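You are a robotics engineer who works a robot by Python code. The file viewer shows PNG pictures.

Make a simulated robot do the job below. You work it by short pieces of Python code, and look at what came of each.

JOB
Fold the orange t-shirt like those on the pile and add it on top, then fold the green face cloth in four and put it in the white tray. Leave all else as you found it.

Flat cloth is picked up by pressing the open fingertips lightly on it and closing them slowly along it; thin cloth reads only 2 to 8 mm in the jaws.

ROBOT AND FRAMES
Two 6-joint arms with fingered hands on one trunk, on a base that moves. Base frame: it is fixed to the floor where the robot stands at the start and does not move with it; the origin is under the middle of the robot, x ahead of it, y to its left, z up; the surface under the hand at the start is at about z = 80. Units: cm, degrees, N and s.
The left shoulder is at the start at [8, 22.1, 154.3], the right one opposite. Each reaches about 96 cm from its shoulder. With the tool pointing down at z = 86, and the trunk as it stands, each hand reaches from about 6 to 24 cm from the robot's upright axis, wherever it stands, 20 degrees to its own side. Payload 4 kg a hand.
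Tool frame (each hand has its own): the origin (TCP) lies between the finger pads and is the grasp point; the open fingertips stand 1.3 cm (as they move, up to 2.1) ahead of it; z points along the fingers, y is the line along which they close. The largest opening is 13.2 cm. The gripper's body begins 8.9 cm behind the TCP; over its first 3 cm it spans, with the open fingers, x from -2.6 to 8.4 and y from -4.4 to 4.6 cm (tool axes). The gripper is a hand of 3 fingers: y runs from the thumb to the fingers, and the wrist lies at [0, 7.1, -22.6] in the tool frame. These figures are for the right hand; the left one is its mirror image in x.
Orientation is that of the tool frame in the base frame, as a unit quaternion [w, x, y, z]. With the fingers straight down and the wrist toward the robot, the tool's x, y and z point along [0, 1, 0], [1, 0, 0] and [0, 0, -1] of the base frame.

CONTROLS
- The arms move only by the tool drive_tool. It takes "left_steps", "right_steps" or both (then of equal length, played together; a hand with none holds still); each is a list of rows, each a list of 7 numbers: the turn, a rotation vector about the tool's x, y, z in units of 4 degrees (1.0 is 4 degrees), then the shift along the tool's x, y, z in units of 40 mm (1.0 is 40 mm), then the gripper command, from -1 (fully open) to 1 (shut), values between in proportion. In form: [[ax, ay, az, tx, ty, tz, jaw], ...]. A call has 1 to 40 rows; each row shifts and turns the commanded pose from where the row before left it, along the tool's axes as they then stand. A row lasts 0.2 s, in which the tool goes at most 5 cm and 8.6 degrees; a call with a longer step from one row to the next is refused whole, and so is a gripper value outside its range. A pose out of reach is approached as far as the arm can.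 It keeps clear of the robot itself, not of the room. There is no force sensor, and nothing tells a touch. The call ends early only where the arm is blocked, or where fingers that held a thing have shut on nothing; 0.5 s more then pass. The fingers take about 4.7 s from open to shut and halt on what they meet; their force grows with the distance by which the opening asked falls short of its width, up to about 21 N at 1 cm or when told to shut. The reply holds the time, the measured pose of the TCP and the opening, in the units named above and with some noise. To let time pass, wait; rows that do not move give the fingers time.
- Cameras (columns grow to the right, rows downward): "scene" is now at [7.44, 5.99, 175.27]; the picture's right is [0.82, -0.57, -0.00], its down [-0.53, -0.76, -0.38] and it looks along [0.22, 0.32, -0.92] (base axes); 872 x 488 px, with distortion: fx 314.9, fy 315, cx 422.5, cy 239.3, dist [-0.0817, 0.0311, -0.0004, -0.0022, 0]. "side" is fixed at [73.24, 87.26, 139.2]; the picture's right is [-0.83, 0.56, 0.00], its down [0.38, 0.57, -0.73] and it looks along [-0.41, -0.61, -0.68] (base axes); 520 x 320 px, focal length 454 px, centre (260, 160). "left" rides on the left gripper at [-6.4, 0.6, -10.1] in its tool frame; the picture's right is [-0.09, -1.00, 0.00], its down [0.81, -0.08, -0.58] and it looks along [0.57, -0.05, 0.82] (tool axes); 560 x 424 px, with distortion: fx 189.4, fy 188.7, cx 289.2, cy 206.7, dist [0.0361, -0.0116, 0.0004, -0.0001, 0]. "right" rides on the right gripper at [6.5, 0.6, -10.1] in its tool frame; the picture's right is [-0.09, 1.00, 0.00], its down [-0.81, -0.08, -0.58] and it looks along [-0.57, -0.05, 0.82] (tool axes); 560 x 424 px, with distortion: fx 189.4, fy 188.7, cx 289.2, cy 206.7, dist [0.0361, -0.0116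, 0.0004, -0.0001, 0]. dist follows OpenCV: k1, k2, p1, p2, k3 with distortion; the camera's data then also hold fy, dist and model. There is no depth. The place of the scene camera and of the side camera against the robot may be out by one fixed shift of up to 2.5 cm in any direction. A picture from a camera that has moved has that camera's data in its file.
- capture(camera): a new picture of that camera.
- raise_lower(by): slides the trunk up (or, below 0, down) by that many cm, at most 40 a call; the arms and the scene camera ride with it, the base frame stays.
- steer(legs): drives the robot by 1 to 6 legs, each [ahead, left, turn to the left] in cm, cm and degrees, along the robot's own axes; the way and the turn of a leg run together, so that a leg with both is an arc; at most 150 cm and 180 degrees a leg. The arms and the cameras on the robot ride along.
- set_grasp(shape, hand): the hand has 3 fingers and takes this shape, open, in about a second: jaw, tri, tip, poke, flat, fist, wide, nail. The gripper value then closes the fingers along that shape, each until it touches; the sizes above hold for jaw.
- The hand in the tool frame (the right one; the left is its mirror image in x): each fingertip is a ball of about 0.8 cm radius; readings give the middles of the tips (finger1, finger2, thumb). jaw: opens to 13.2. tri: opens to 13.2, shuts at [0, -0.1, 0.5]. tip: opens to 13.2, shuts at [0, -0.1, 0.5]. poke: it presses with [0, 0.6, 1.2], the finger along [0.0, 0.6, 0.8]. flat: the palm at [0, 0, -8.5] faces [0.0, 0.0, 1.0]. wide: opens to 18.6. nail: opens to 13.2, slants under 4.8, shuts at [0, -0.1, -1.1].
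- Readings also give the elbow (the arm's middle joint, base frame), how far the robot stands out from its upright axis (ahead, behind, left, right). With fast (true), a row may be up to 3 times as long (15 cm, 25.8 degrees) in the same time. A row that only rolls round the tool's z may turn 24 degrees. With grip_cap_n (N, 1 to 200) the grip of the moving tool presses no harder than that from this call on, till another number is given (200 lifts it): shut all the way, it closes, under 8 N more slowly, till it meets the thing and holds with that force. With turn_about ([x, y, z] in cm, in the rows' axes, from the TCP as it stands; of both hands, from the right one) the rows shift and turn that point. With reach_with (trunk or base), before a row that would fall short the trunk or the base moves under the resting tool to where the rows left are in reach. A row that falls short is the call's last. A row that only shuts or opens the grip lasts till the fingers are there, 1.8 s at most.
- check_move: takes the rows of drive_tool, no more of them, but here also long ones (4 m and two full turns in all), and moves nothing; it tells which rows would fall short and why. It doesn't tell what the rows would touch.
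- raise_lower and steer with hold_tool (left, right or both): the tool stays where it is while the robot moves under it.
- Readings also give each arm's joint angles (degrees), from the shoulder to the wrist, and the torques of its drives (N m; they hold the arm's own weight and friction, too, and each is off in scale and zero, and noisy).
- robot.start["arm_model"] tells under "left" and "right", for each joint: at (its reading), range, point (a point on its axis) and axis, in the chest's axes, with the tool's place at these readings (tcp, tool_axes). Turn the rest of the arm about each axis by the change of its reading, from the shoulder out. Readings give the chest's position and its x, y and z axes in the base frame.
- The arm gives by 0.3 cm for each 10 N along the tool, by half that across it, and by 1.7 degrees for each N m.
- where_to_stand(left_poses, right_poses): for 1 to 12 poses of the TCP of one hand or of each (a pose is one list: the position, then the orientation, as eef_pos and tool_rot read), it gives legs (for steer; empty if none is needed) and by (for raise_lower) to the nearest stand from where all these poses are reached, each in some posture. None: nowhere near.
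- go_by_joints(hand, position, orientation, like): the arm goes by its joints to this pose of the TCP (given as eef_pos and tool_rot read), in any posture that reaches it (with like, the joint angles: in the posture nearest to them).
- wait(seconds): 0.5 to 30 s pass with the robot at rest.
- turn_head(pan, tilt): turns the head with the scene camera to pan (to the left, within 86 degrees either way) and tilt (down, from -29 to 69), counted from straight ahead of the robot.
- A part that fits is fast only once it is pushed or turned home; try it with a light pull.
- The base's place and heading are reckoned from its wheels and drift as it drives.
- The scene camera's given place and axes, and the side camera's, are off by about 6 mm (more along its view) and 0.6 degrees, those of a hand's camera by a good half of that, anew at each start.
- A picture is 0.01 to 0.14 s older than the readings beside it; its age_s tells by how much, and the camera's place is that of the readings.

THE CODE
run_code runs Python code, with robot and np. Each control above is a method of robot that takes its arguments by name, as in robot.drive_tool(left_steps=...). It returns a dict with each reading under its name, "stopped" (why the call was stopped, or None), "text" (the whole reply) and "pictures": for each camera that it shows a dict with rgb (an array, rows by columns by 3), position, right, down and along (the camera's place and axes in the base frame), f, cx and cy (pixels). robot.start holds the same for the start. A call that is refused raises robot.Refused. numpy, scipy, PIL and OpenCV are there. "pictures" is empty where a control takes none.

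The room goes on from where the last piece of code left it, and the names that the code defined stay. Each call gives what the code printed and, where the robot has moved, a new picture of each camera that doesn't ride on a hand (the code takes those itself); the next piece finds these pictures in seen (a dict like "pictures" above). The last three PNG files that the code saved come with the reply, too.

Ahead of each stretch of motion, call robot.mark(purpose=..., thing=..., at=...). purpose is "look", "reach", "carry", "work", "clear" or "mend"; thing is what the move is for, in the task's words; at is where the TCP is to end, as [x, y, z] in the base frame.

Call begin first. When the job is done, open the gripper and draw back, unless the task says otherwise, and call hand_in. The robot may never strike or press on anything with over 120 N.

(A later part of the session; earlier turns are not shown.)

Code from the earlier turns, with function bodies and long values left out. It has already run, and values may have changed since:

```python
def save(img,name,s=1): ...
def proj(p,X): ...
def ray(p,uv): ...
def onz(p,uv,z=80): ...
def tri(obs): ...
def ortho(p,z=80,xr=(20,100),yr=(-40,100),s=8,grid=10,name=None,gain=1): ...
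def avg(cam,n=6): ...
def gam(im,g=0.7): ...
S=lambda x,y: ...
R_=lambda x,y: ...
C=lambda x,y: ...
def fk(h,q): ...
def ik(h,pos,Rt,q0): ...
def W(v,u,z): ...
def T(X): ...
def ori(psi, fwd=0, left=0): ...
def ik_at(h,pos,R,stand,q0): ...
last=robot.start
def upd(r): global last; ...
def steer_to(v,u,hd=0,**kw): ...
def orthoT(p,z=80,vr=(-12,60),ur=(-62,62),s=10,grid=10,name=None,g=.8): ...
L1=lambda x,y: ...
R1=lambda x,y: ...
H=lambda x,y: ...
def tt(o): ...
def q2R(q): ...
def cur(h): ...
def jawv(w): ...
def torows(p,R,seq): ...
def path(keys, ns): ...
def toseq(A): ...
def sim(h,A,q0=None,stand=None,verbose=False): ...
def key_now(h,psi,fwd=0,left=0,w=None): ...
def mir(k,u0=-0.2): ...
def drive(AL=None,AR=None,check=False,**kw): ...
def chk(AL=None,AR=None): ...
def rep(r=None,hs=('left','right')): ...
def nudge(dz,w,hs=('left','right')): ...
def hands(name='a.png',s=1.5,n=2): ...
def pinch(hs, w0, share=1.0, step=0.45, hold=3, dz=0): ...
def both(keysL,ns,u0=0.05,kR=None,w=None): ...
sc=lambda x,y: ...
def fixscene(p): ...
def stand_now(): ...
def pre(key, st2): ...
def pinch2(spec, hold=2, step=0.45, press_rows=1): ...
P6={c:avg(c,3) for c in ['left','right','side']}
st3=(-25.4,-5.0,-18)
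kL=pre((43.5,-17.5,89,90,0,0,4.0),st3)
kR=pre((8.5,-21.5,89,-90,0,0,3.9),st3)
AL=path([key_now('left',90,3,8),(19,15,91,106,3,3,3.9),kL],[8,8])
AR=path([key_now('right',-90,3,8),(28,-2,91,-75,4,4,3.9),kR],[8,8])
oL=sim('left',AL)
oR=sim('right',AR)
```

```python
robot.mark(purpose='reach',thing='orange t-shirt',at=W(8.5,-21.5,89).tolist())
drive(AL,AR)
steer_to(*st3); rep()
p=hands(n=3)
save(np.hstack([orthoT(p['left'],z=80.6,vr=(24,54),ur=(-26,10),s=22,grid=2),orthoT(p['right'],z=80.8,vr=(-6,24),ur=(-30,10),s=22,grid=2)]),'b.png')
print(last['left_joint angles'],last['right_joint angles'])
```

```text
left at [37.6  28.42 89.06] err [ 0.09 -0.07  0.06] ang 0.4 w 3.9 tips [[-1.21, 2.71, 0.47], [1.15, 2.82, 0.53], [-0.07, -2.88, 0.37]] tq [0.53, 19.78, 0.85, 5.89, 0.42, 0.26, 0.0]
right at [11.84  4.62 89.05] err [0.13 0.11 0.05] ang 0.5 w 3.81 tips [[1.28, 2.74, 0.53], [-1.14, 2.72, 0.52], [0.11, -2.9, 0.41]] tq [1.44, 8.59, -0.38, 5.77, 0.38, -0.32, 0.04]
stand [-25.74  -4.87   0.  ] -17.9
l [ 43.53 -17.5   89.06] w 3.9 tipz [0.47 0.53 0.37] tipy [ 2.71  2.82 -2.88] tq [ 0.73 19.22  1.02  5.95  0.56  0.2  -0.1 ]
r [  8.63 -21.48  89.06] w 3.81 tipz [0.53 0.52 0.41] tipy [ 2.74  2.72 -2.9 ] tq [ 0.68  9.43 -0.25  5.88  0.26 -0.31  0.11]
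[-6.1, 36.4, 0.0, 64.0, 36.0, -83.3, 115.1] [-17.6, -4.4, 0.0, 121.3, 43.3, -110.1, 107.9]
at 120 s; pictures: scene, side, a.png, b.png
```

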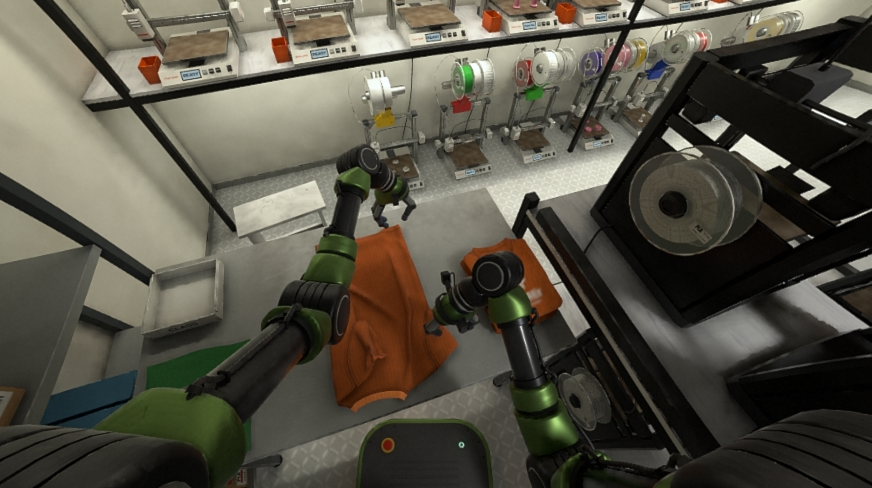

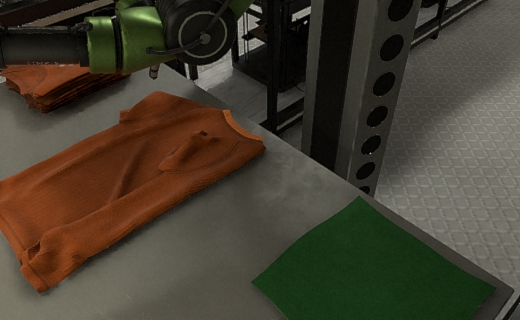

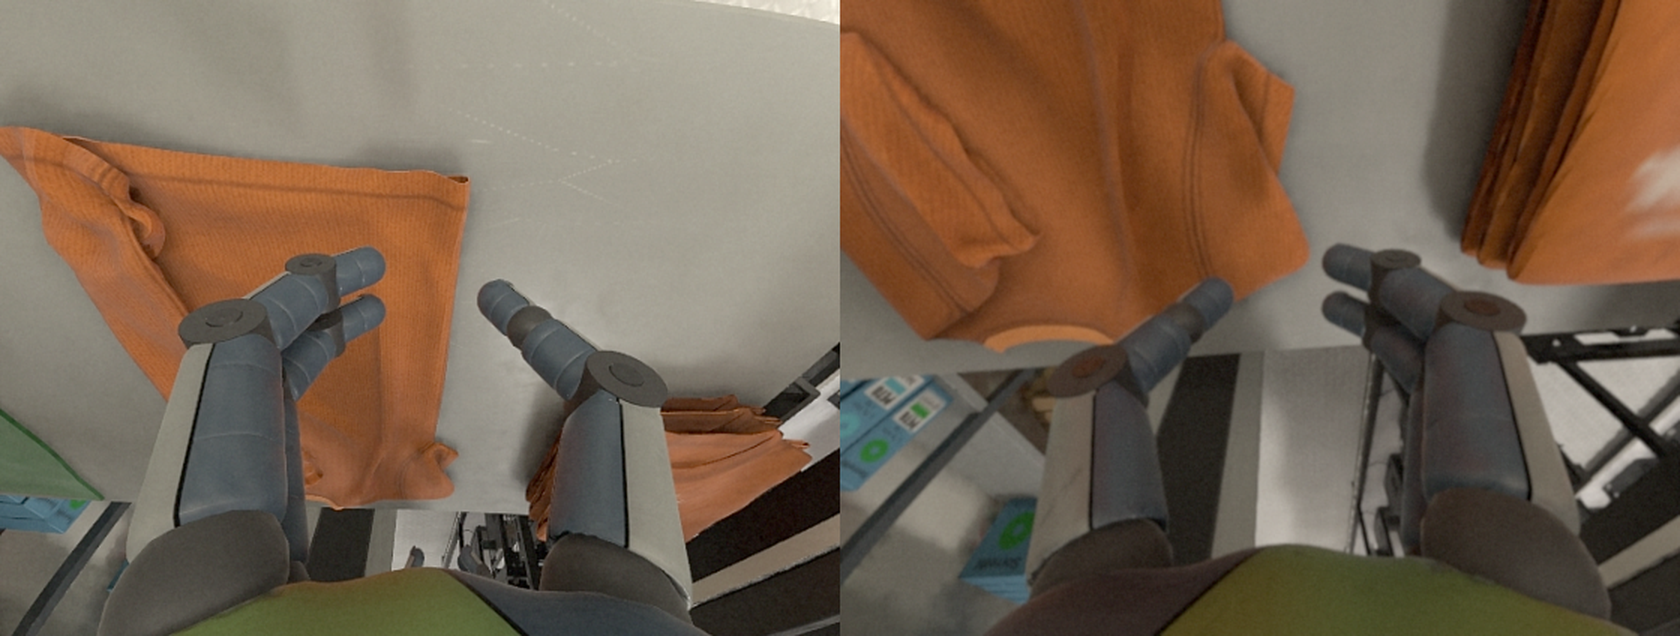

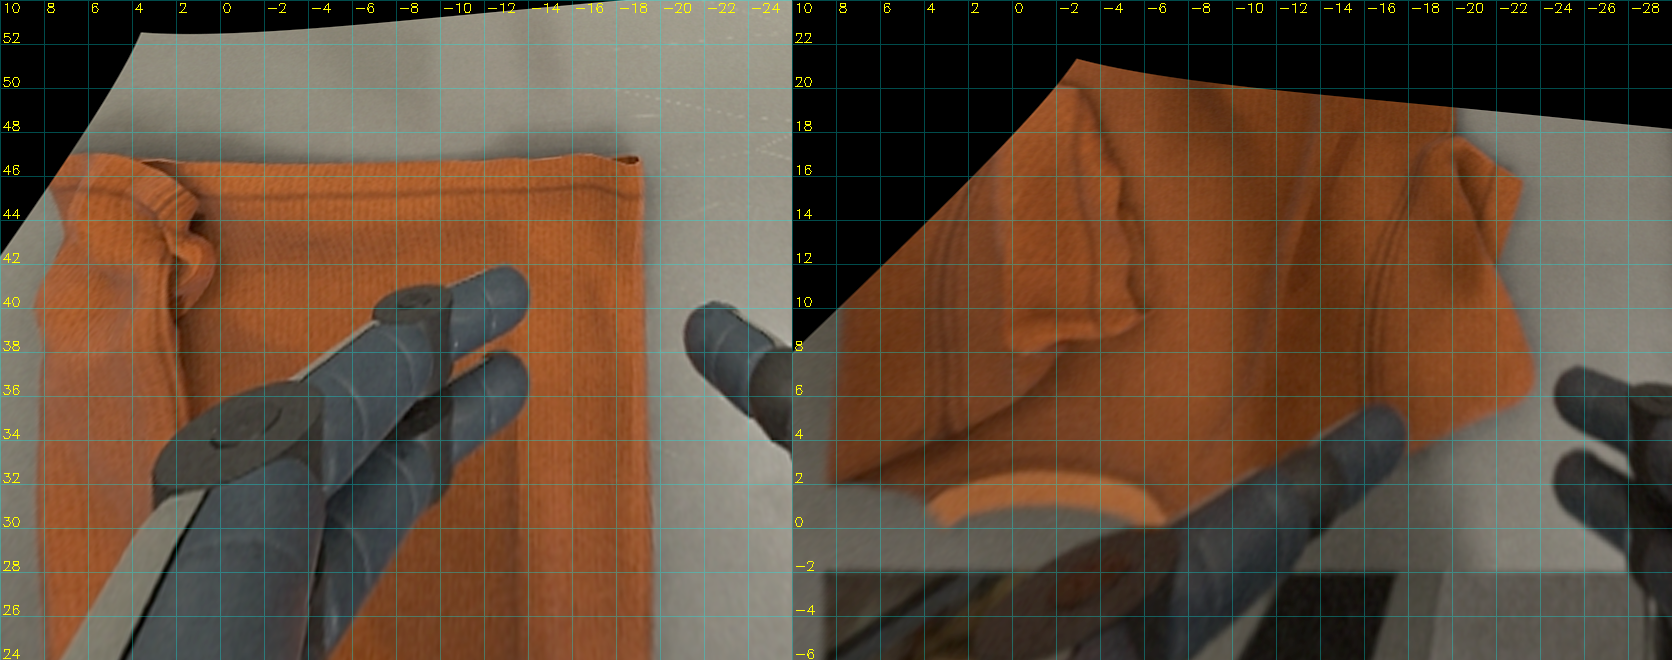

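```python
robot.mark(purpose='reach',thing='orange t-shirt',at=W(8.5,-22,81.5).tolist())
AL=path([key_now('left',90,0,0,3.9),(43.5,-18.4,83.5,90,0,4,3.3),(43.5,-18.4,81.55,90,0,4,3.3)],[4,3])
AR=path([key_now('right',-90,0,0,3.9),(8.5,-22.1,83.5,-90,0,6,3.9),(8.5,-22.1,81.7,-90,0,6,3.9)],[4,3])
drive(AL,AR)
p=hands('b.png')
robot.mark(purpose='work',thing='orange t-shirt',at=W(8.5,-21.6,81.5).tolist())
pinch2({'left':(3.3,(0,0,0),-.2),'right':(3.9,(0,0.5,0),-.22)})
p=hands()
```

```text
left at [ 43.46 -18.44  81.68] err [-0.04 -0.04  0.13] ang 0.1 w 3.3 tips [[-1.17, 2.5, 0.56], [1.25, 2.59, 0.61], [-0.03, -2.55, 0.42]] tq [1.23, 19.2, 0.67, 5.19, 0.27, 0.28, -0.13]
right at [  8.45 -22.15  81.7 ] err [-0.05 -0.05  0.  ] ang 0.1 w 3.81 tips [[1.28, 2.74, 0.53], [-1.14, 2.72, 0.52], [0.11, -2.9, 0.41]] tq [1.13, 7.74, -0.33, 5.85, 0.38, -0.31, 0.05]
l [ 43.48 -18.47  81.43] w 0.74 tipz [0.31 0.3  0.02] tipy [ 0.72  0.73 -0.6 ] tq [ 0.82 19.62  1.11  5.62  0.36  0.16 -0.05]
r [  8.52 -21.61  81.49] w 1.06 tipz [0.34 0.21 0.06] tipy [ 0.86  0.8  -0.75] tq [ 0.84  7.89 -0.39  5.51  0.41 -0.42  0.05]
at 125 s; pictures: scene, side, b.png, a.png
```

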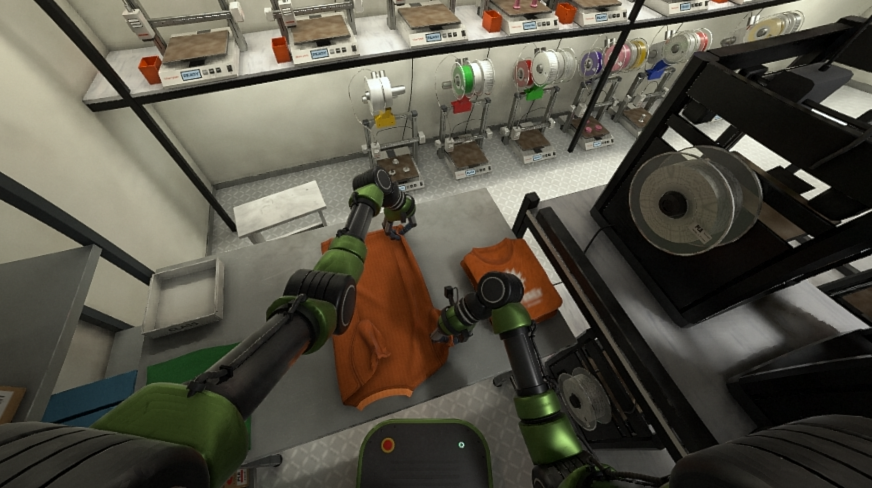

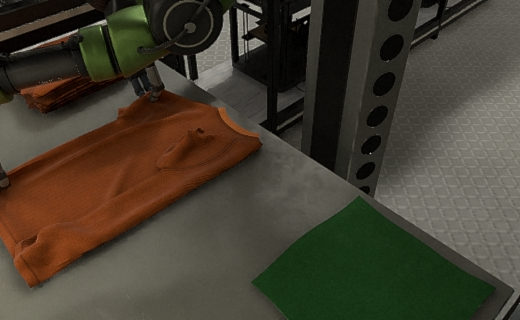

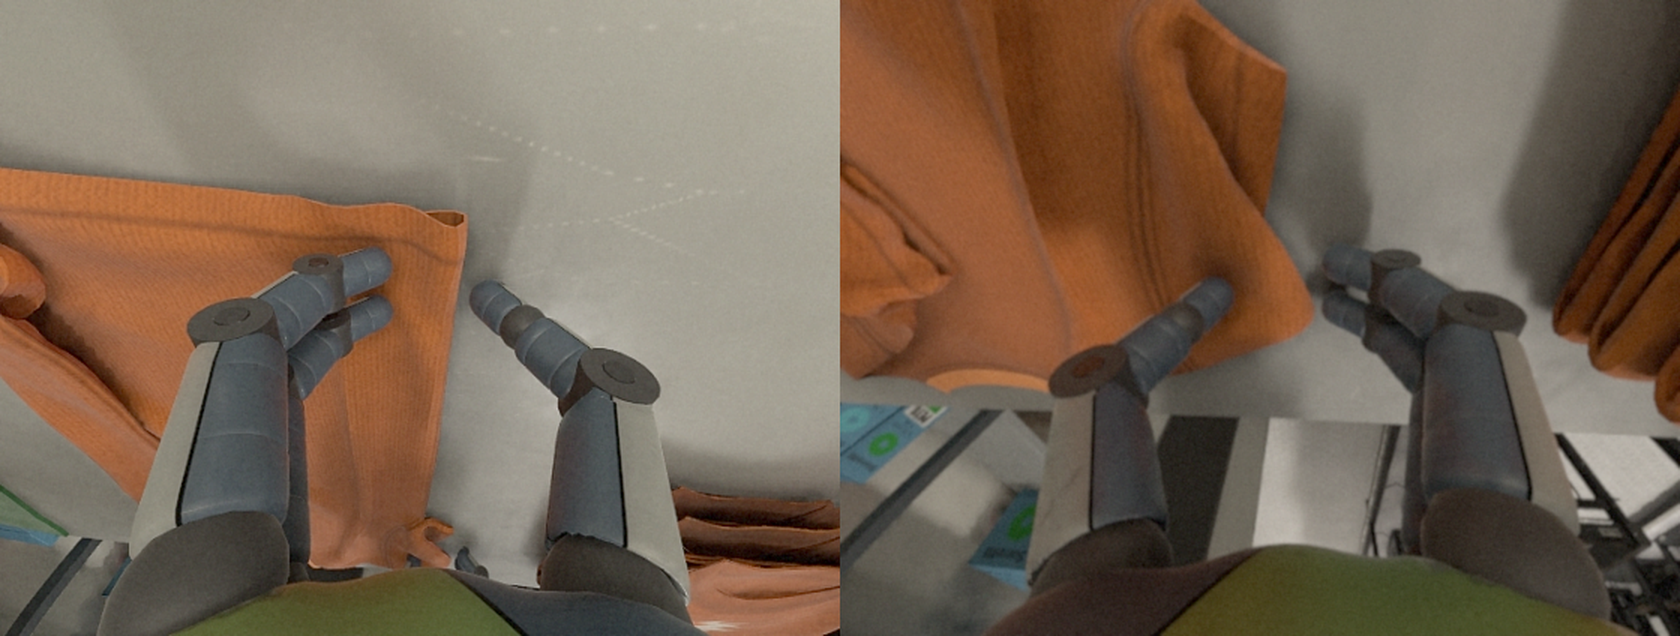

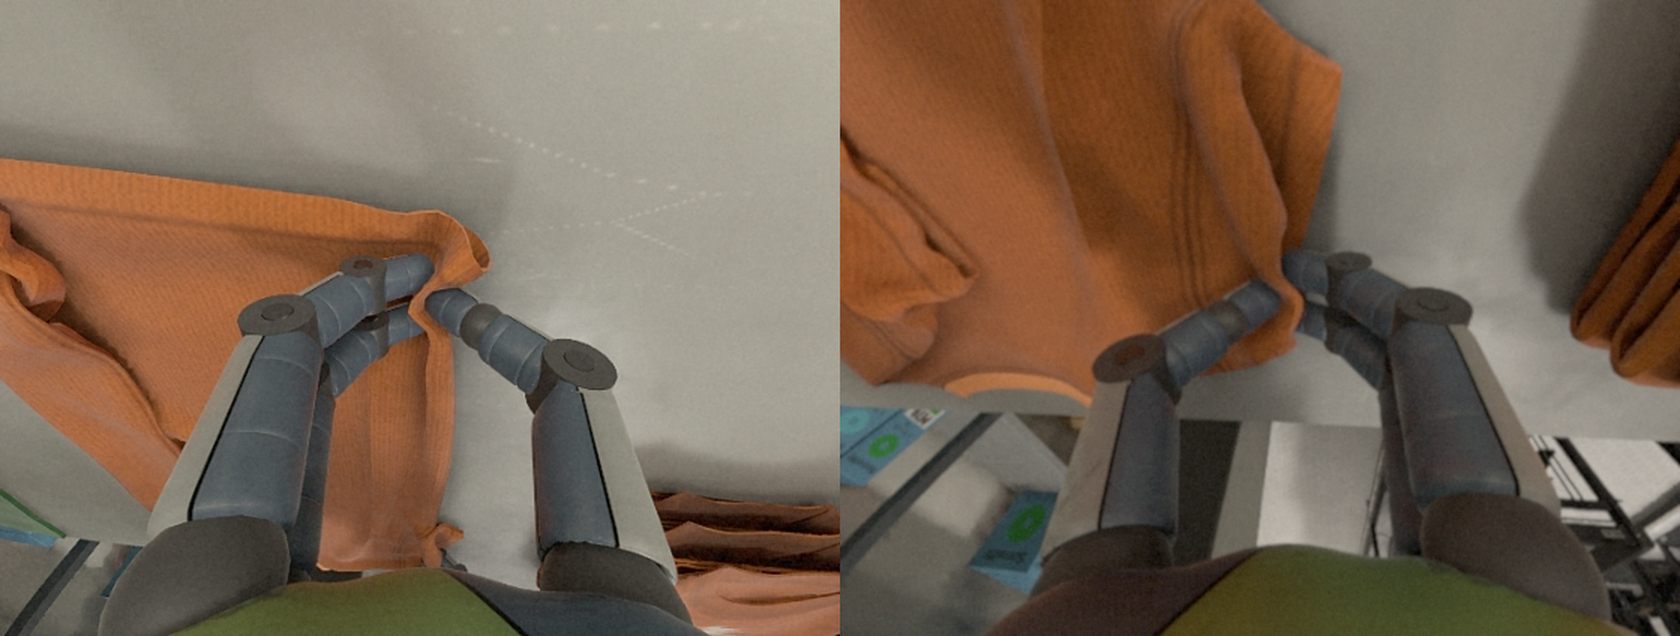

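```python
robot.mark(purpose='work',thing='orange t-shirt',at=W(8.5,-3.8,85.4).tolist())
AL=path([key_now('left',90,0,4,0),(43.5,-17.8,84.8,90,0,0,0),(43.5,-13,87.2,90,0,-8,0),(43.5,-8,84.8,90,0,-17,0)],[4,6,6])
AR=path([key_now('right',-90,0,6,0),(8.5,-19.6,86.2,-90,0,2,0),(8.5,-12,89.6,-90,0,-8,0),(8.5,-3.8,85.4,-90,0,-18,0)],[4,6,6])
chk(AL,AR)
drive(AL,AR)
def three(vr=(-6,50),ur=(-22,12),z=80.8,s=15):
    P={c:avg(c,3) for c in ['left','right','side']}
    save(np.hstack([gam(P['left']['rgb']),gam(P['right']['rgb'])]),'c.png',1.5)
    save(np.hstack([orthoT(P[c],z=z,vr=vr,ur=ur,s=s,grid=2,g=.7) for c in P]),'b.png'); return P
P7=three()
```

```text
left n 16 max turn 1.6 max shift 1.1
right n 16 max turn 1.8 max shift 1.9
every row is in reach
left at [43.54 -7.87 84.69] err [ 0.04  0.13 -0.11] ang 0.2 w 0.74 tips [[-1.22, 0.72, 0.31], [1.22, 0.73, 0.3], [-0.04, -0.52, 0.14]] tq [0.71, 17.37, 0.78, 6.38, 0.74, 0.05, -0.07]
right at [ 8.46 -3.77 85.29] err [-0.04  0.03 -0.11] ang 0.2 w 0.96 tips [[1.19, 0.78, 0.27], [-1.22, 0.8, 0.21], [0.0, -0.68, 0.03]] tq [1.16, 12.62, -0.28, 6.59, 0.13, -0.23, 0.06]
at 130 s; pictures: scene, side, c.png, b.png
```

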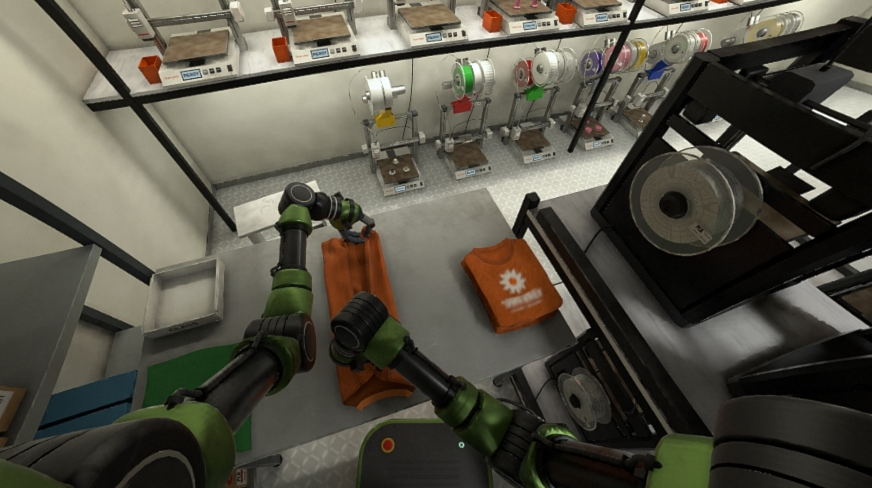

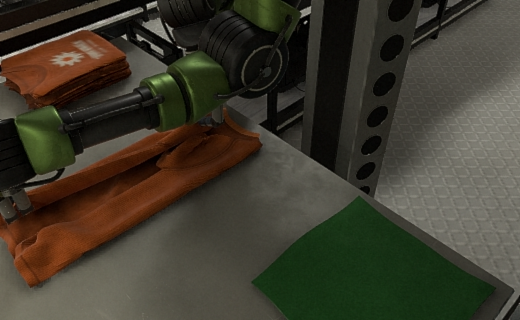

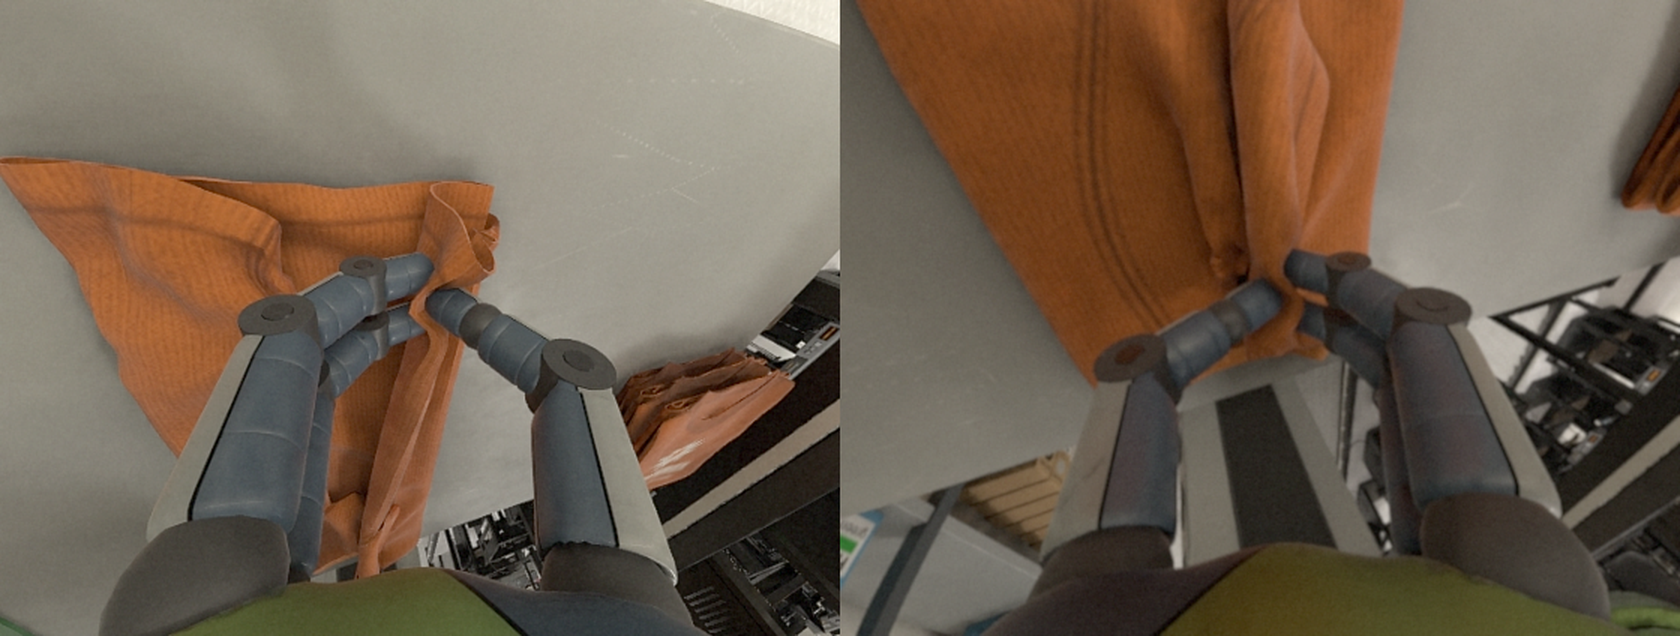

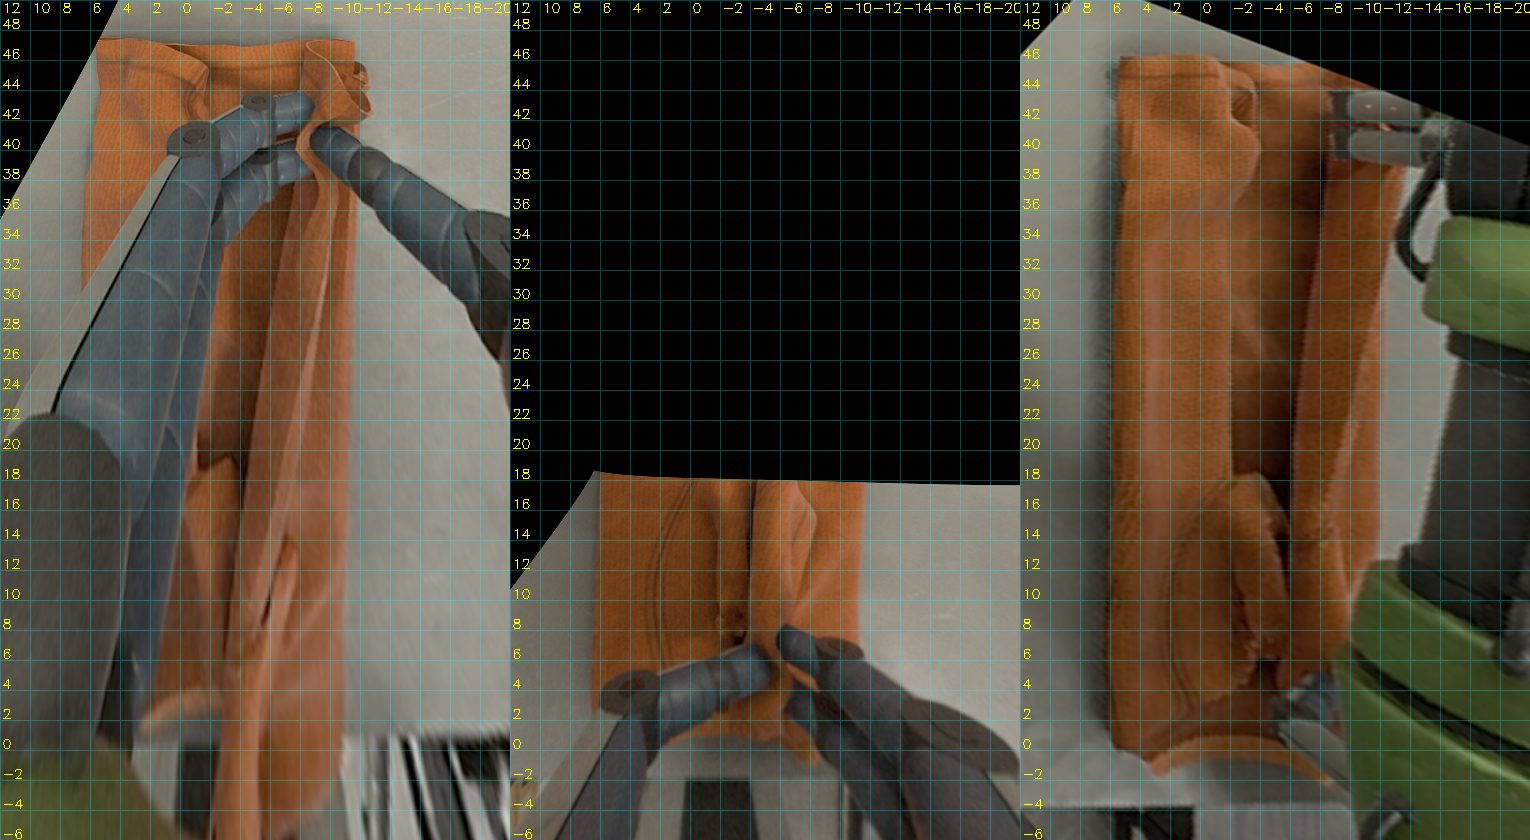

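```python
robot.mark(purpose='work',thing='orange t-shirt',at=W(8.5,-3.6,83.9).tolist())
AL=path([key_now('left',90,0,-17,0),(43.5,-7.8,83.3,90,0,-24,0)],[4])
AR=path([key_now('right',-90,0,-18,0),(8.5,-3.6,83.9,-90,0,-20,0)],[4])
chk(AL,AR)
drive(AL,AR)
robot.mark(purpose='clear',thing='orange t-shirt',at=W(10,0,91).tolist())
AL=path([key_now('left',90,0,-24,0),(43.5,-6.6,83.9,90,0,-22,2.6),(43.5,-3.6,84.6,90,0,-16,3.6),(41,-1,91,90,3,-8,3.8)],[5,4,4])
AR=path([key_now('right',-90,0,-20,0),(8.5,-2.5,84.4,-90,0,-18,2.6),(8.5,0.2,85.3,-90,0,-12,3.6),(9,0,91,-90,3,-5,3.8)],[5,4,4])
chk(AL,AR)
drive(AL,AR)
P7=three()
save(gam(P7['side']['rgb'][80:310,0:290],.6),'a.png',4)
```

```text
left n 4 max turn 1.8 max shift 0.3
right n 4 max turn 0.6 max shift 0.4
every row is in reach
left at [43.5  -7.81 83.29] err [-0.   -0.01 -0.01] ang 0.2 w 0.74 tips [[-1.22, 0.72, 0.31], [1.22, 0.73, 0.3], [-0.04, -0.52, 0.14]] tq [0.93, 17.44, 0.83, 5.9, 0.9, 0.01, -0.07]
right at [ 8.52 -3.63 83.98] err [ 0.02 -0.03  0.08] ang 0.4 w 0.96 tips [[1.19, 0.78, 0.27], [-1.22, 0.8, 0.21], [0.0, -0.68, 0.03]] tq [0.58, 12.64, -0.4, 6.16, 0.0, -0.28, 0.09]
left n 13 max turn 2.5 max shift 2.5
right n 13 max turn 2.1 max shift 2.0
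every row is in reach
left at [41.04 -1.02 91.01] err [ 0.04 -0.02  0.01] ang 0.3 w 3.78 tips [[-1.2, 2.67, 0.55], [1.17, 2.67, 0.58], [-0.02, -2.74, 0.39]] tq [1.03, 16.1, 0.86, 5.9, 0.57, 0.08, 0.02]
right at [ 8.96 -0.02 90.99] err [-0.04 -0.02 -0.01] ang 0.2 w 3.78 tips [[1.24, 2.67, 0.51], [-1.23, 2.67, 0.45], [0.0, -2.8, 0.43]] tq [0.82, 13.28, -0.24, 6.42, 0.12, -0.2, 0.11]
at 134 s; pictures: scene, side, c.png, b.png, a.png
```

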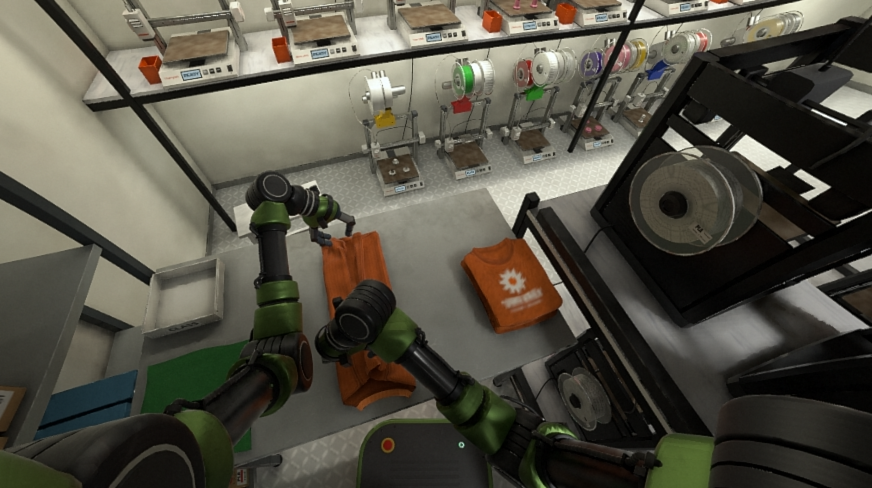

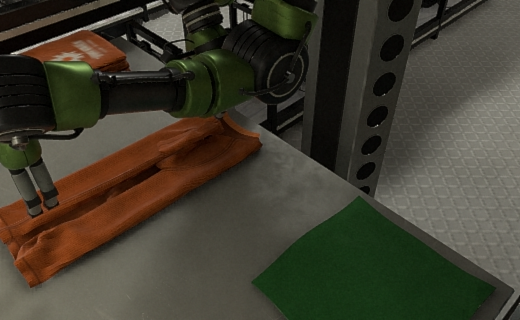

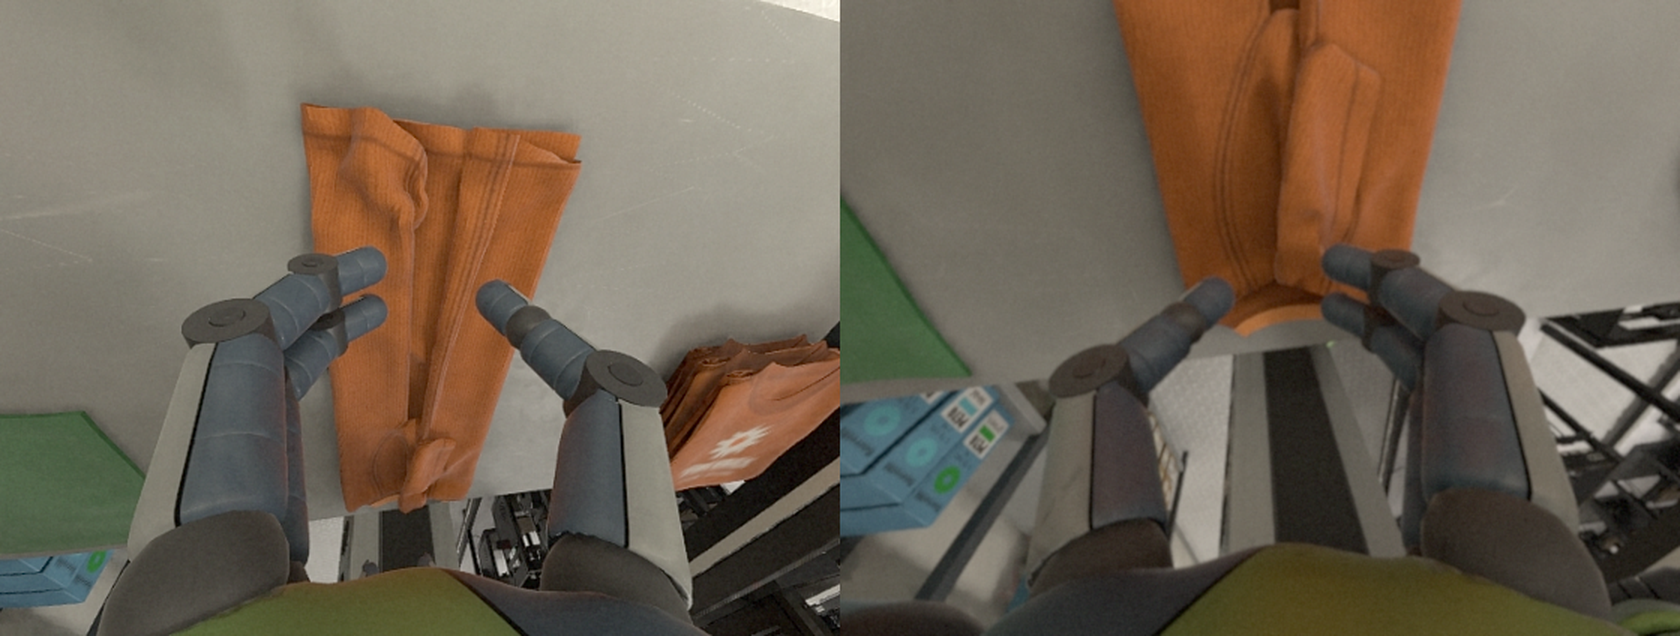

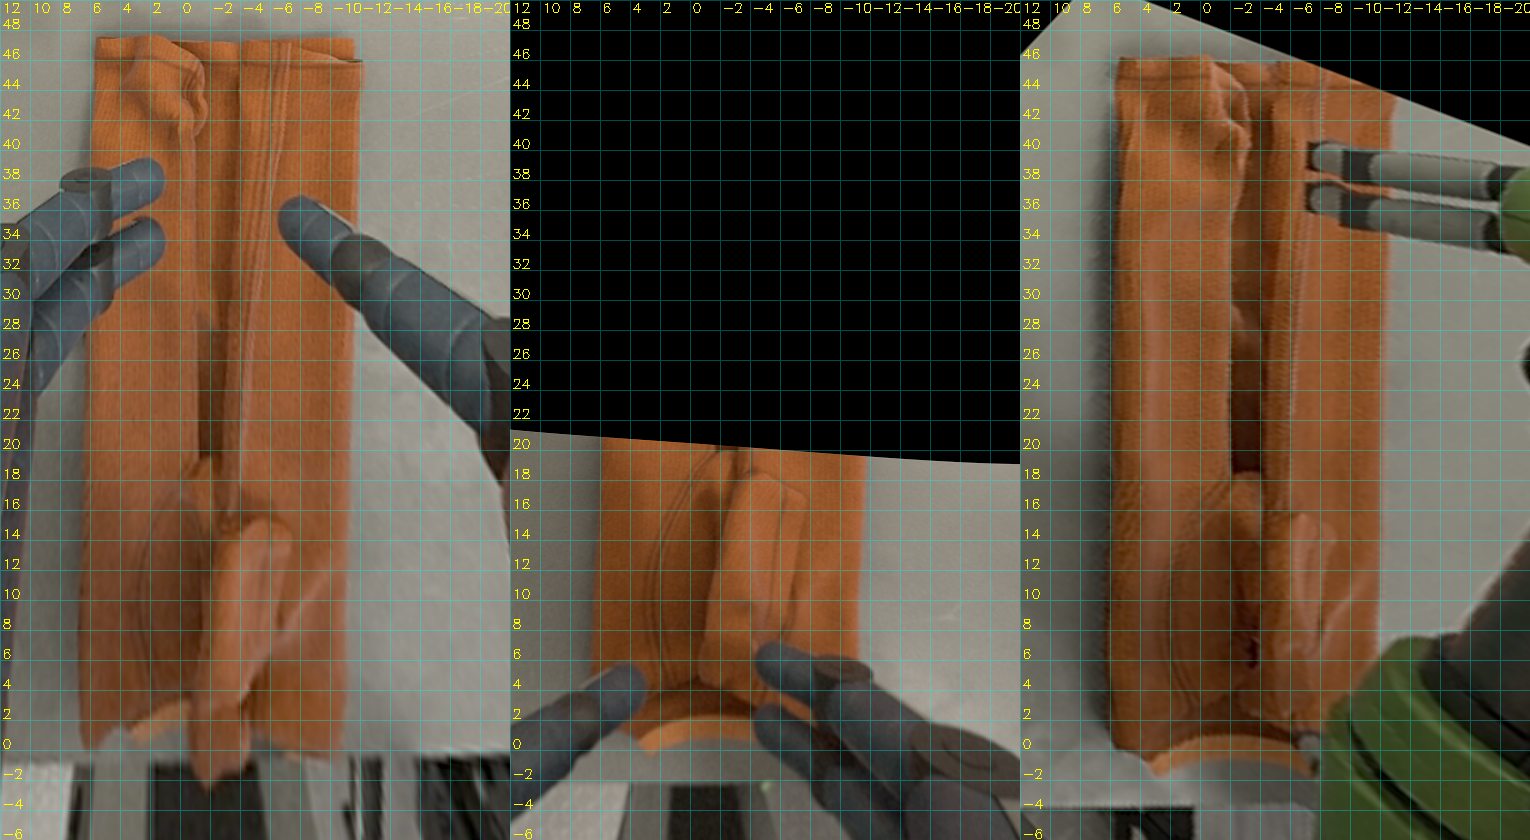

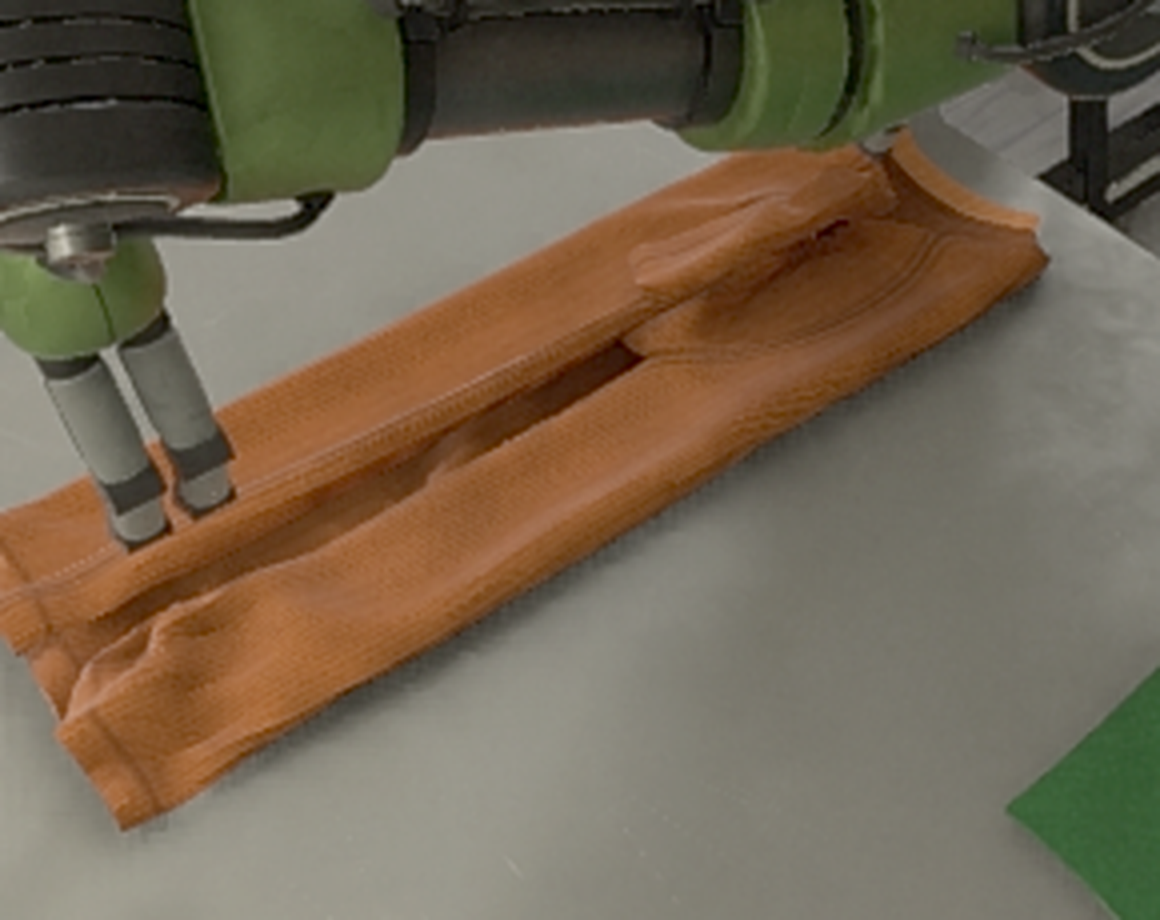

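```python
for sv in (-27,-29):
  st4=(sv,-2.4,137.3,0)
  kR=[(3.4,-9.3,81.5,-130,0,0,0),(9,-9.3,92,-130,10,0,0),(23,-9.3,98,-138,0,0,0),(36,-9.3,93,-148,-8,0,0),(43,-9.3,85.5,-152,-15,0,0)]
  oR=sim('right',np.vstack([kR[0],path(kR,[2,2,2,2])]),q0=[-30,-20,0,120,20,-80,140],stand=st4,verbose=True)
```

```text
[   3.4   -9.3   81.5 -130.     0.     0.     0. ] [-29. -27.   0. 126.  15. -62. 156.] 0.0 elb [-31. -31. 102.] wr [ -1. -15. 104.]
[   5.4   -9.3   87.4 -130.     7.5    0.     0. ] [-30. -27.   0. 135.  11. -64. 157.] 0.0 elb [-31. -32. 102.] wr [ -2. -15. 109.]
[   9.    -9.3   92.  -130.    10.     0.     0. ] [-26. -21.   0. 138.  12. -72. 155.] 0.0 elb [-28. -29. 101.] wr [  1. -15. 113.]
[  15.3   -9.3   96.  -132.9    6.1    0.     0. ] [-20.  -6.   0. 134.  15. -86. 156.] 0.0 elb [-19. -25. 100.] wr [  8. -14. 118.]
[  23.    -9.3   98.  -138.     0.     0.     0. ] [-16.  10.   0. 121.  16. -94. 161.] 0.0 elb [-10. -22. 101.] wr [ 18. -14. 121.]
[  30.    -9.3   96.2 -143.4   -4.2    0.     0. ] [-14.  20.   0. 104.  15. -90. 163.] 0.0 elb [ -4. -21. 103.] wr [ 26. -14. 119.]
[  36.    -9.3   93.  -148.    -8.     0.     0. ] [-12.  28.   0.  85.  14. -83. 164.] 0.0 elb [  1. -20. 106.] wr [ 33. -13. 116.]
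[  40.1   -9.3   89.6 -150.6  -11.6    0.     0. ] [-12.  36.   0.  67.  14. -75. 164.] 0.0 elb [  5. -20. 109.] wr [ 39. -13. 113.]
[  43.    -9.3   85.5 -152.   -15.     0.     0. ] [-11.  45.   0.  43.  15. -65. 162.] 0.0 elb [  9. -19. 114.] wr [ 43. -13. 109.]
right max err 0.0 max step 23.5 qmin [-30. -27.   0.  43.  11. -94. 155.] qmax [-11.  45.   0. 138.  16. -62. 164.]
[   3.4   -9.3   81.5 -130.     0.     0.     0. ] [-26. -24.   0. 125.  17. -64. 154.] 0.0 elb [-32. -30. 101.] wr [ -1. -15. 104.]
[   5.4   -9.3   87.4 -130.     7.5    0.     0. ] [-27. -24.   0. 133.  13. -66. 155.] 0.0 elb [-32. -30. 101.] wr [ -2. -15. 109.]
[   9.    -9.3   92.  -130.    10.     0.     0. ] [-24. -18.   0. 136.  14. -74. 153.] 0.0 elb [-28. -28. 100.] wr [  1. -15. 113.]
[  15.3   -9.3   96.  -132.9    6.1    0.     0. ] [-19.  -3.   0. 131.  16. -86. 155.] 0.0 elb [-19. -24. 100.] wr [  8. -14. 118.]
[  23.    -9.3   98.  -138.     0.     0.     0. ] [-15.  12.   0. 117.  17. -93. 160.] 0.0 elb [-10. -22. 102.] wr [ 18. -14. 121.]
[  30.    -9.3   96.2 -143.4   -4.2    0.     0. ] [-13.  22.   0. 100.  16. -89. 162.] 0.0 elb [ -4. -21. 104.] wr [ 26. -14. 119.]
[  36.    -9.3   93.  -148.    -8.     0.     0. ] [-12.  31.   0.  80.  14. -81. 163.] 0.0 elb [  1. -20. 107.] wr [ 33. -13. 116.]
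[  40.1   -9.3   89.6 -150.6  -11.6    0.     0. ] [-11.  40.   0.  60.  14. -73. 163.] 0.0 elb [  5. -19. 111.] wr [ 39. -13. 113.]
[  43.    -9.3   85.5 -152.   -15.     0.     0. ] [-11.  52.   0.  30.  16. -59. 160.] 0.0 elb [ 10. -19. 117.] wr [ 43. -13. 109.]
right max err 0.0 max step 30.4 qmin [-27. -24.   0.  30.  13. -93. 153.] qmax [-11.  52.   0. 136.  17. -59. 163.]
at 134 s; pictures: none, as the robot has not moved
```

```python
st4=(-26.5,-2.4,0)
kL=pre((3.4,5.0,89,130,0,0,3.4),st4); kR=pre((3.4,-9.8,89,-130,0,0,3.4),st4); print(np.round(kL,1),np.round(kR,1))
AL=path([key_now('left',90,3,-8),(24,-2,91.5,100,3,-3,3.6),kL],[7,8]); AR=path([key_now('right',-90,3,-5),(4,-14,90.5,-122,2,0,3.6),kR],[7,8])
oL=sim('left',AL);oR=sim('right',AR); chk(AL,AR)
print(np.linalg.norm(AL[:,:3]-AR[:,:3],axis=1).round(0))
```

```text
[  5.   -7.   89.  112.1   0.    0.    3.4] [   0.4  -21.1   89.  -147.9    0.     0.     3.4]
left max err 0.0 max step 7.1 qmin [-28. -27.   0.  93.  15. -99. 109.] qmax [ 12.  19.   0. 139.  47. -75. 159.]
right max err 0.0 max step 4.1 qmin [-51. -27.   0. 117.  14. -93. 135.] qmax [-28.   3.   0. 139.  26. -75. 159.]
left n 15 max turn 1.9 max shift 2.6
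right n 15 max turn 5.4 max shift 2.6
every row is in reach
[30. 29. 28. 27. 25. 24. 23. 22. 21. 20. 19. 18. 17. 16. 15.]
at 134 s; pictures: scene, side
```

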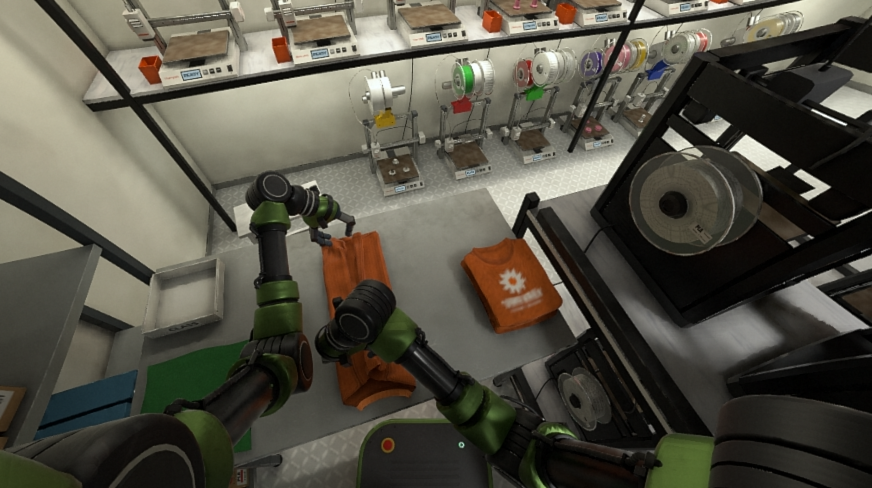

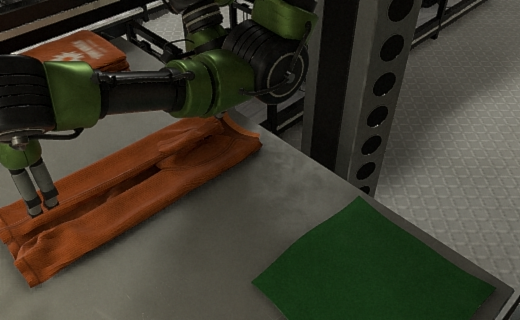

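```python
robot.mark(purpose='reach',thing='orange t-shirt',at=W(3.4,5,89).tolist())
drive(AL,AR)
steer_to(*st4); rep()
P8=three(vr=(-6,16),ur=(-16,12),s=20)
p=fixscene(avg('scene',3)); orthoT(p,z=80.8,vr=(-8,56),ur=(-60,20),s=12,grid=5,name='a.png');
```

```text
left at [ 4.97 -7.08 88.98] err [-0.02 -0.06 -0.02] ang 0.5 w 3.46 tips [[-1.17, 2.49, 0.44], [1.31, 2.41, 0.49], [0.01, -2.54, 0.35]] tq [1.2, 0.61, 0.88, 5.98, 0.26, 0.52, -0.05]
right at [  0.41 -21.14  89.04] err [-0.03 -0.04  0.04] ang 0.2 w 3.52 tips [[1.23, 2.56, 0.51], [-1.23, 2.67, 0.45], [0.0, -2.57, 0.44]] tq [0.39, 2.46, -0.33, 6.36, -0.09, 0.02, 0.12]
stand [-26.56  -2.21   0.  ] 0.0
l [ 3.39  4.79 88.95] w 3.46 tipz [0.44 0.49 0.35] tipy [ 2.49  2.41 -2.54] tq [0.51 1.2  0.73 6.35 0.11 0.37 0.02]
r [ 3.29 -9.96 88.97] w 3.52 tipz [0.51 0.45 0.44] tipy [ 2.56  2.67 -2.57] tq [ 1.29  1.29 -0.28  6.73  0.1   0.07  0.03]
at 140 s; pictures: scene, side, c.png, b.png, a.png
```

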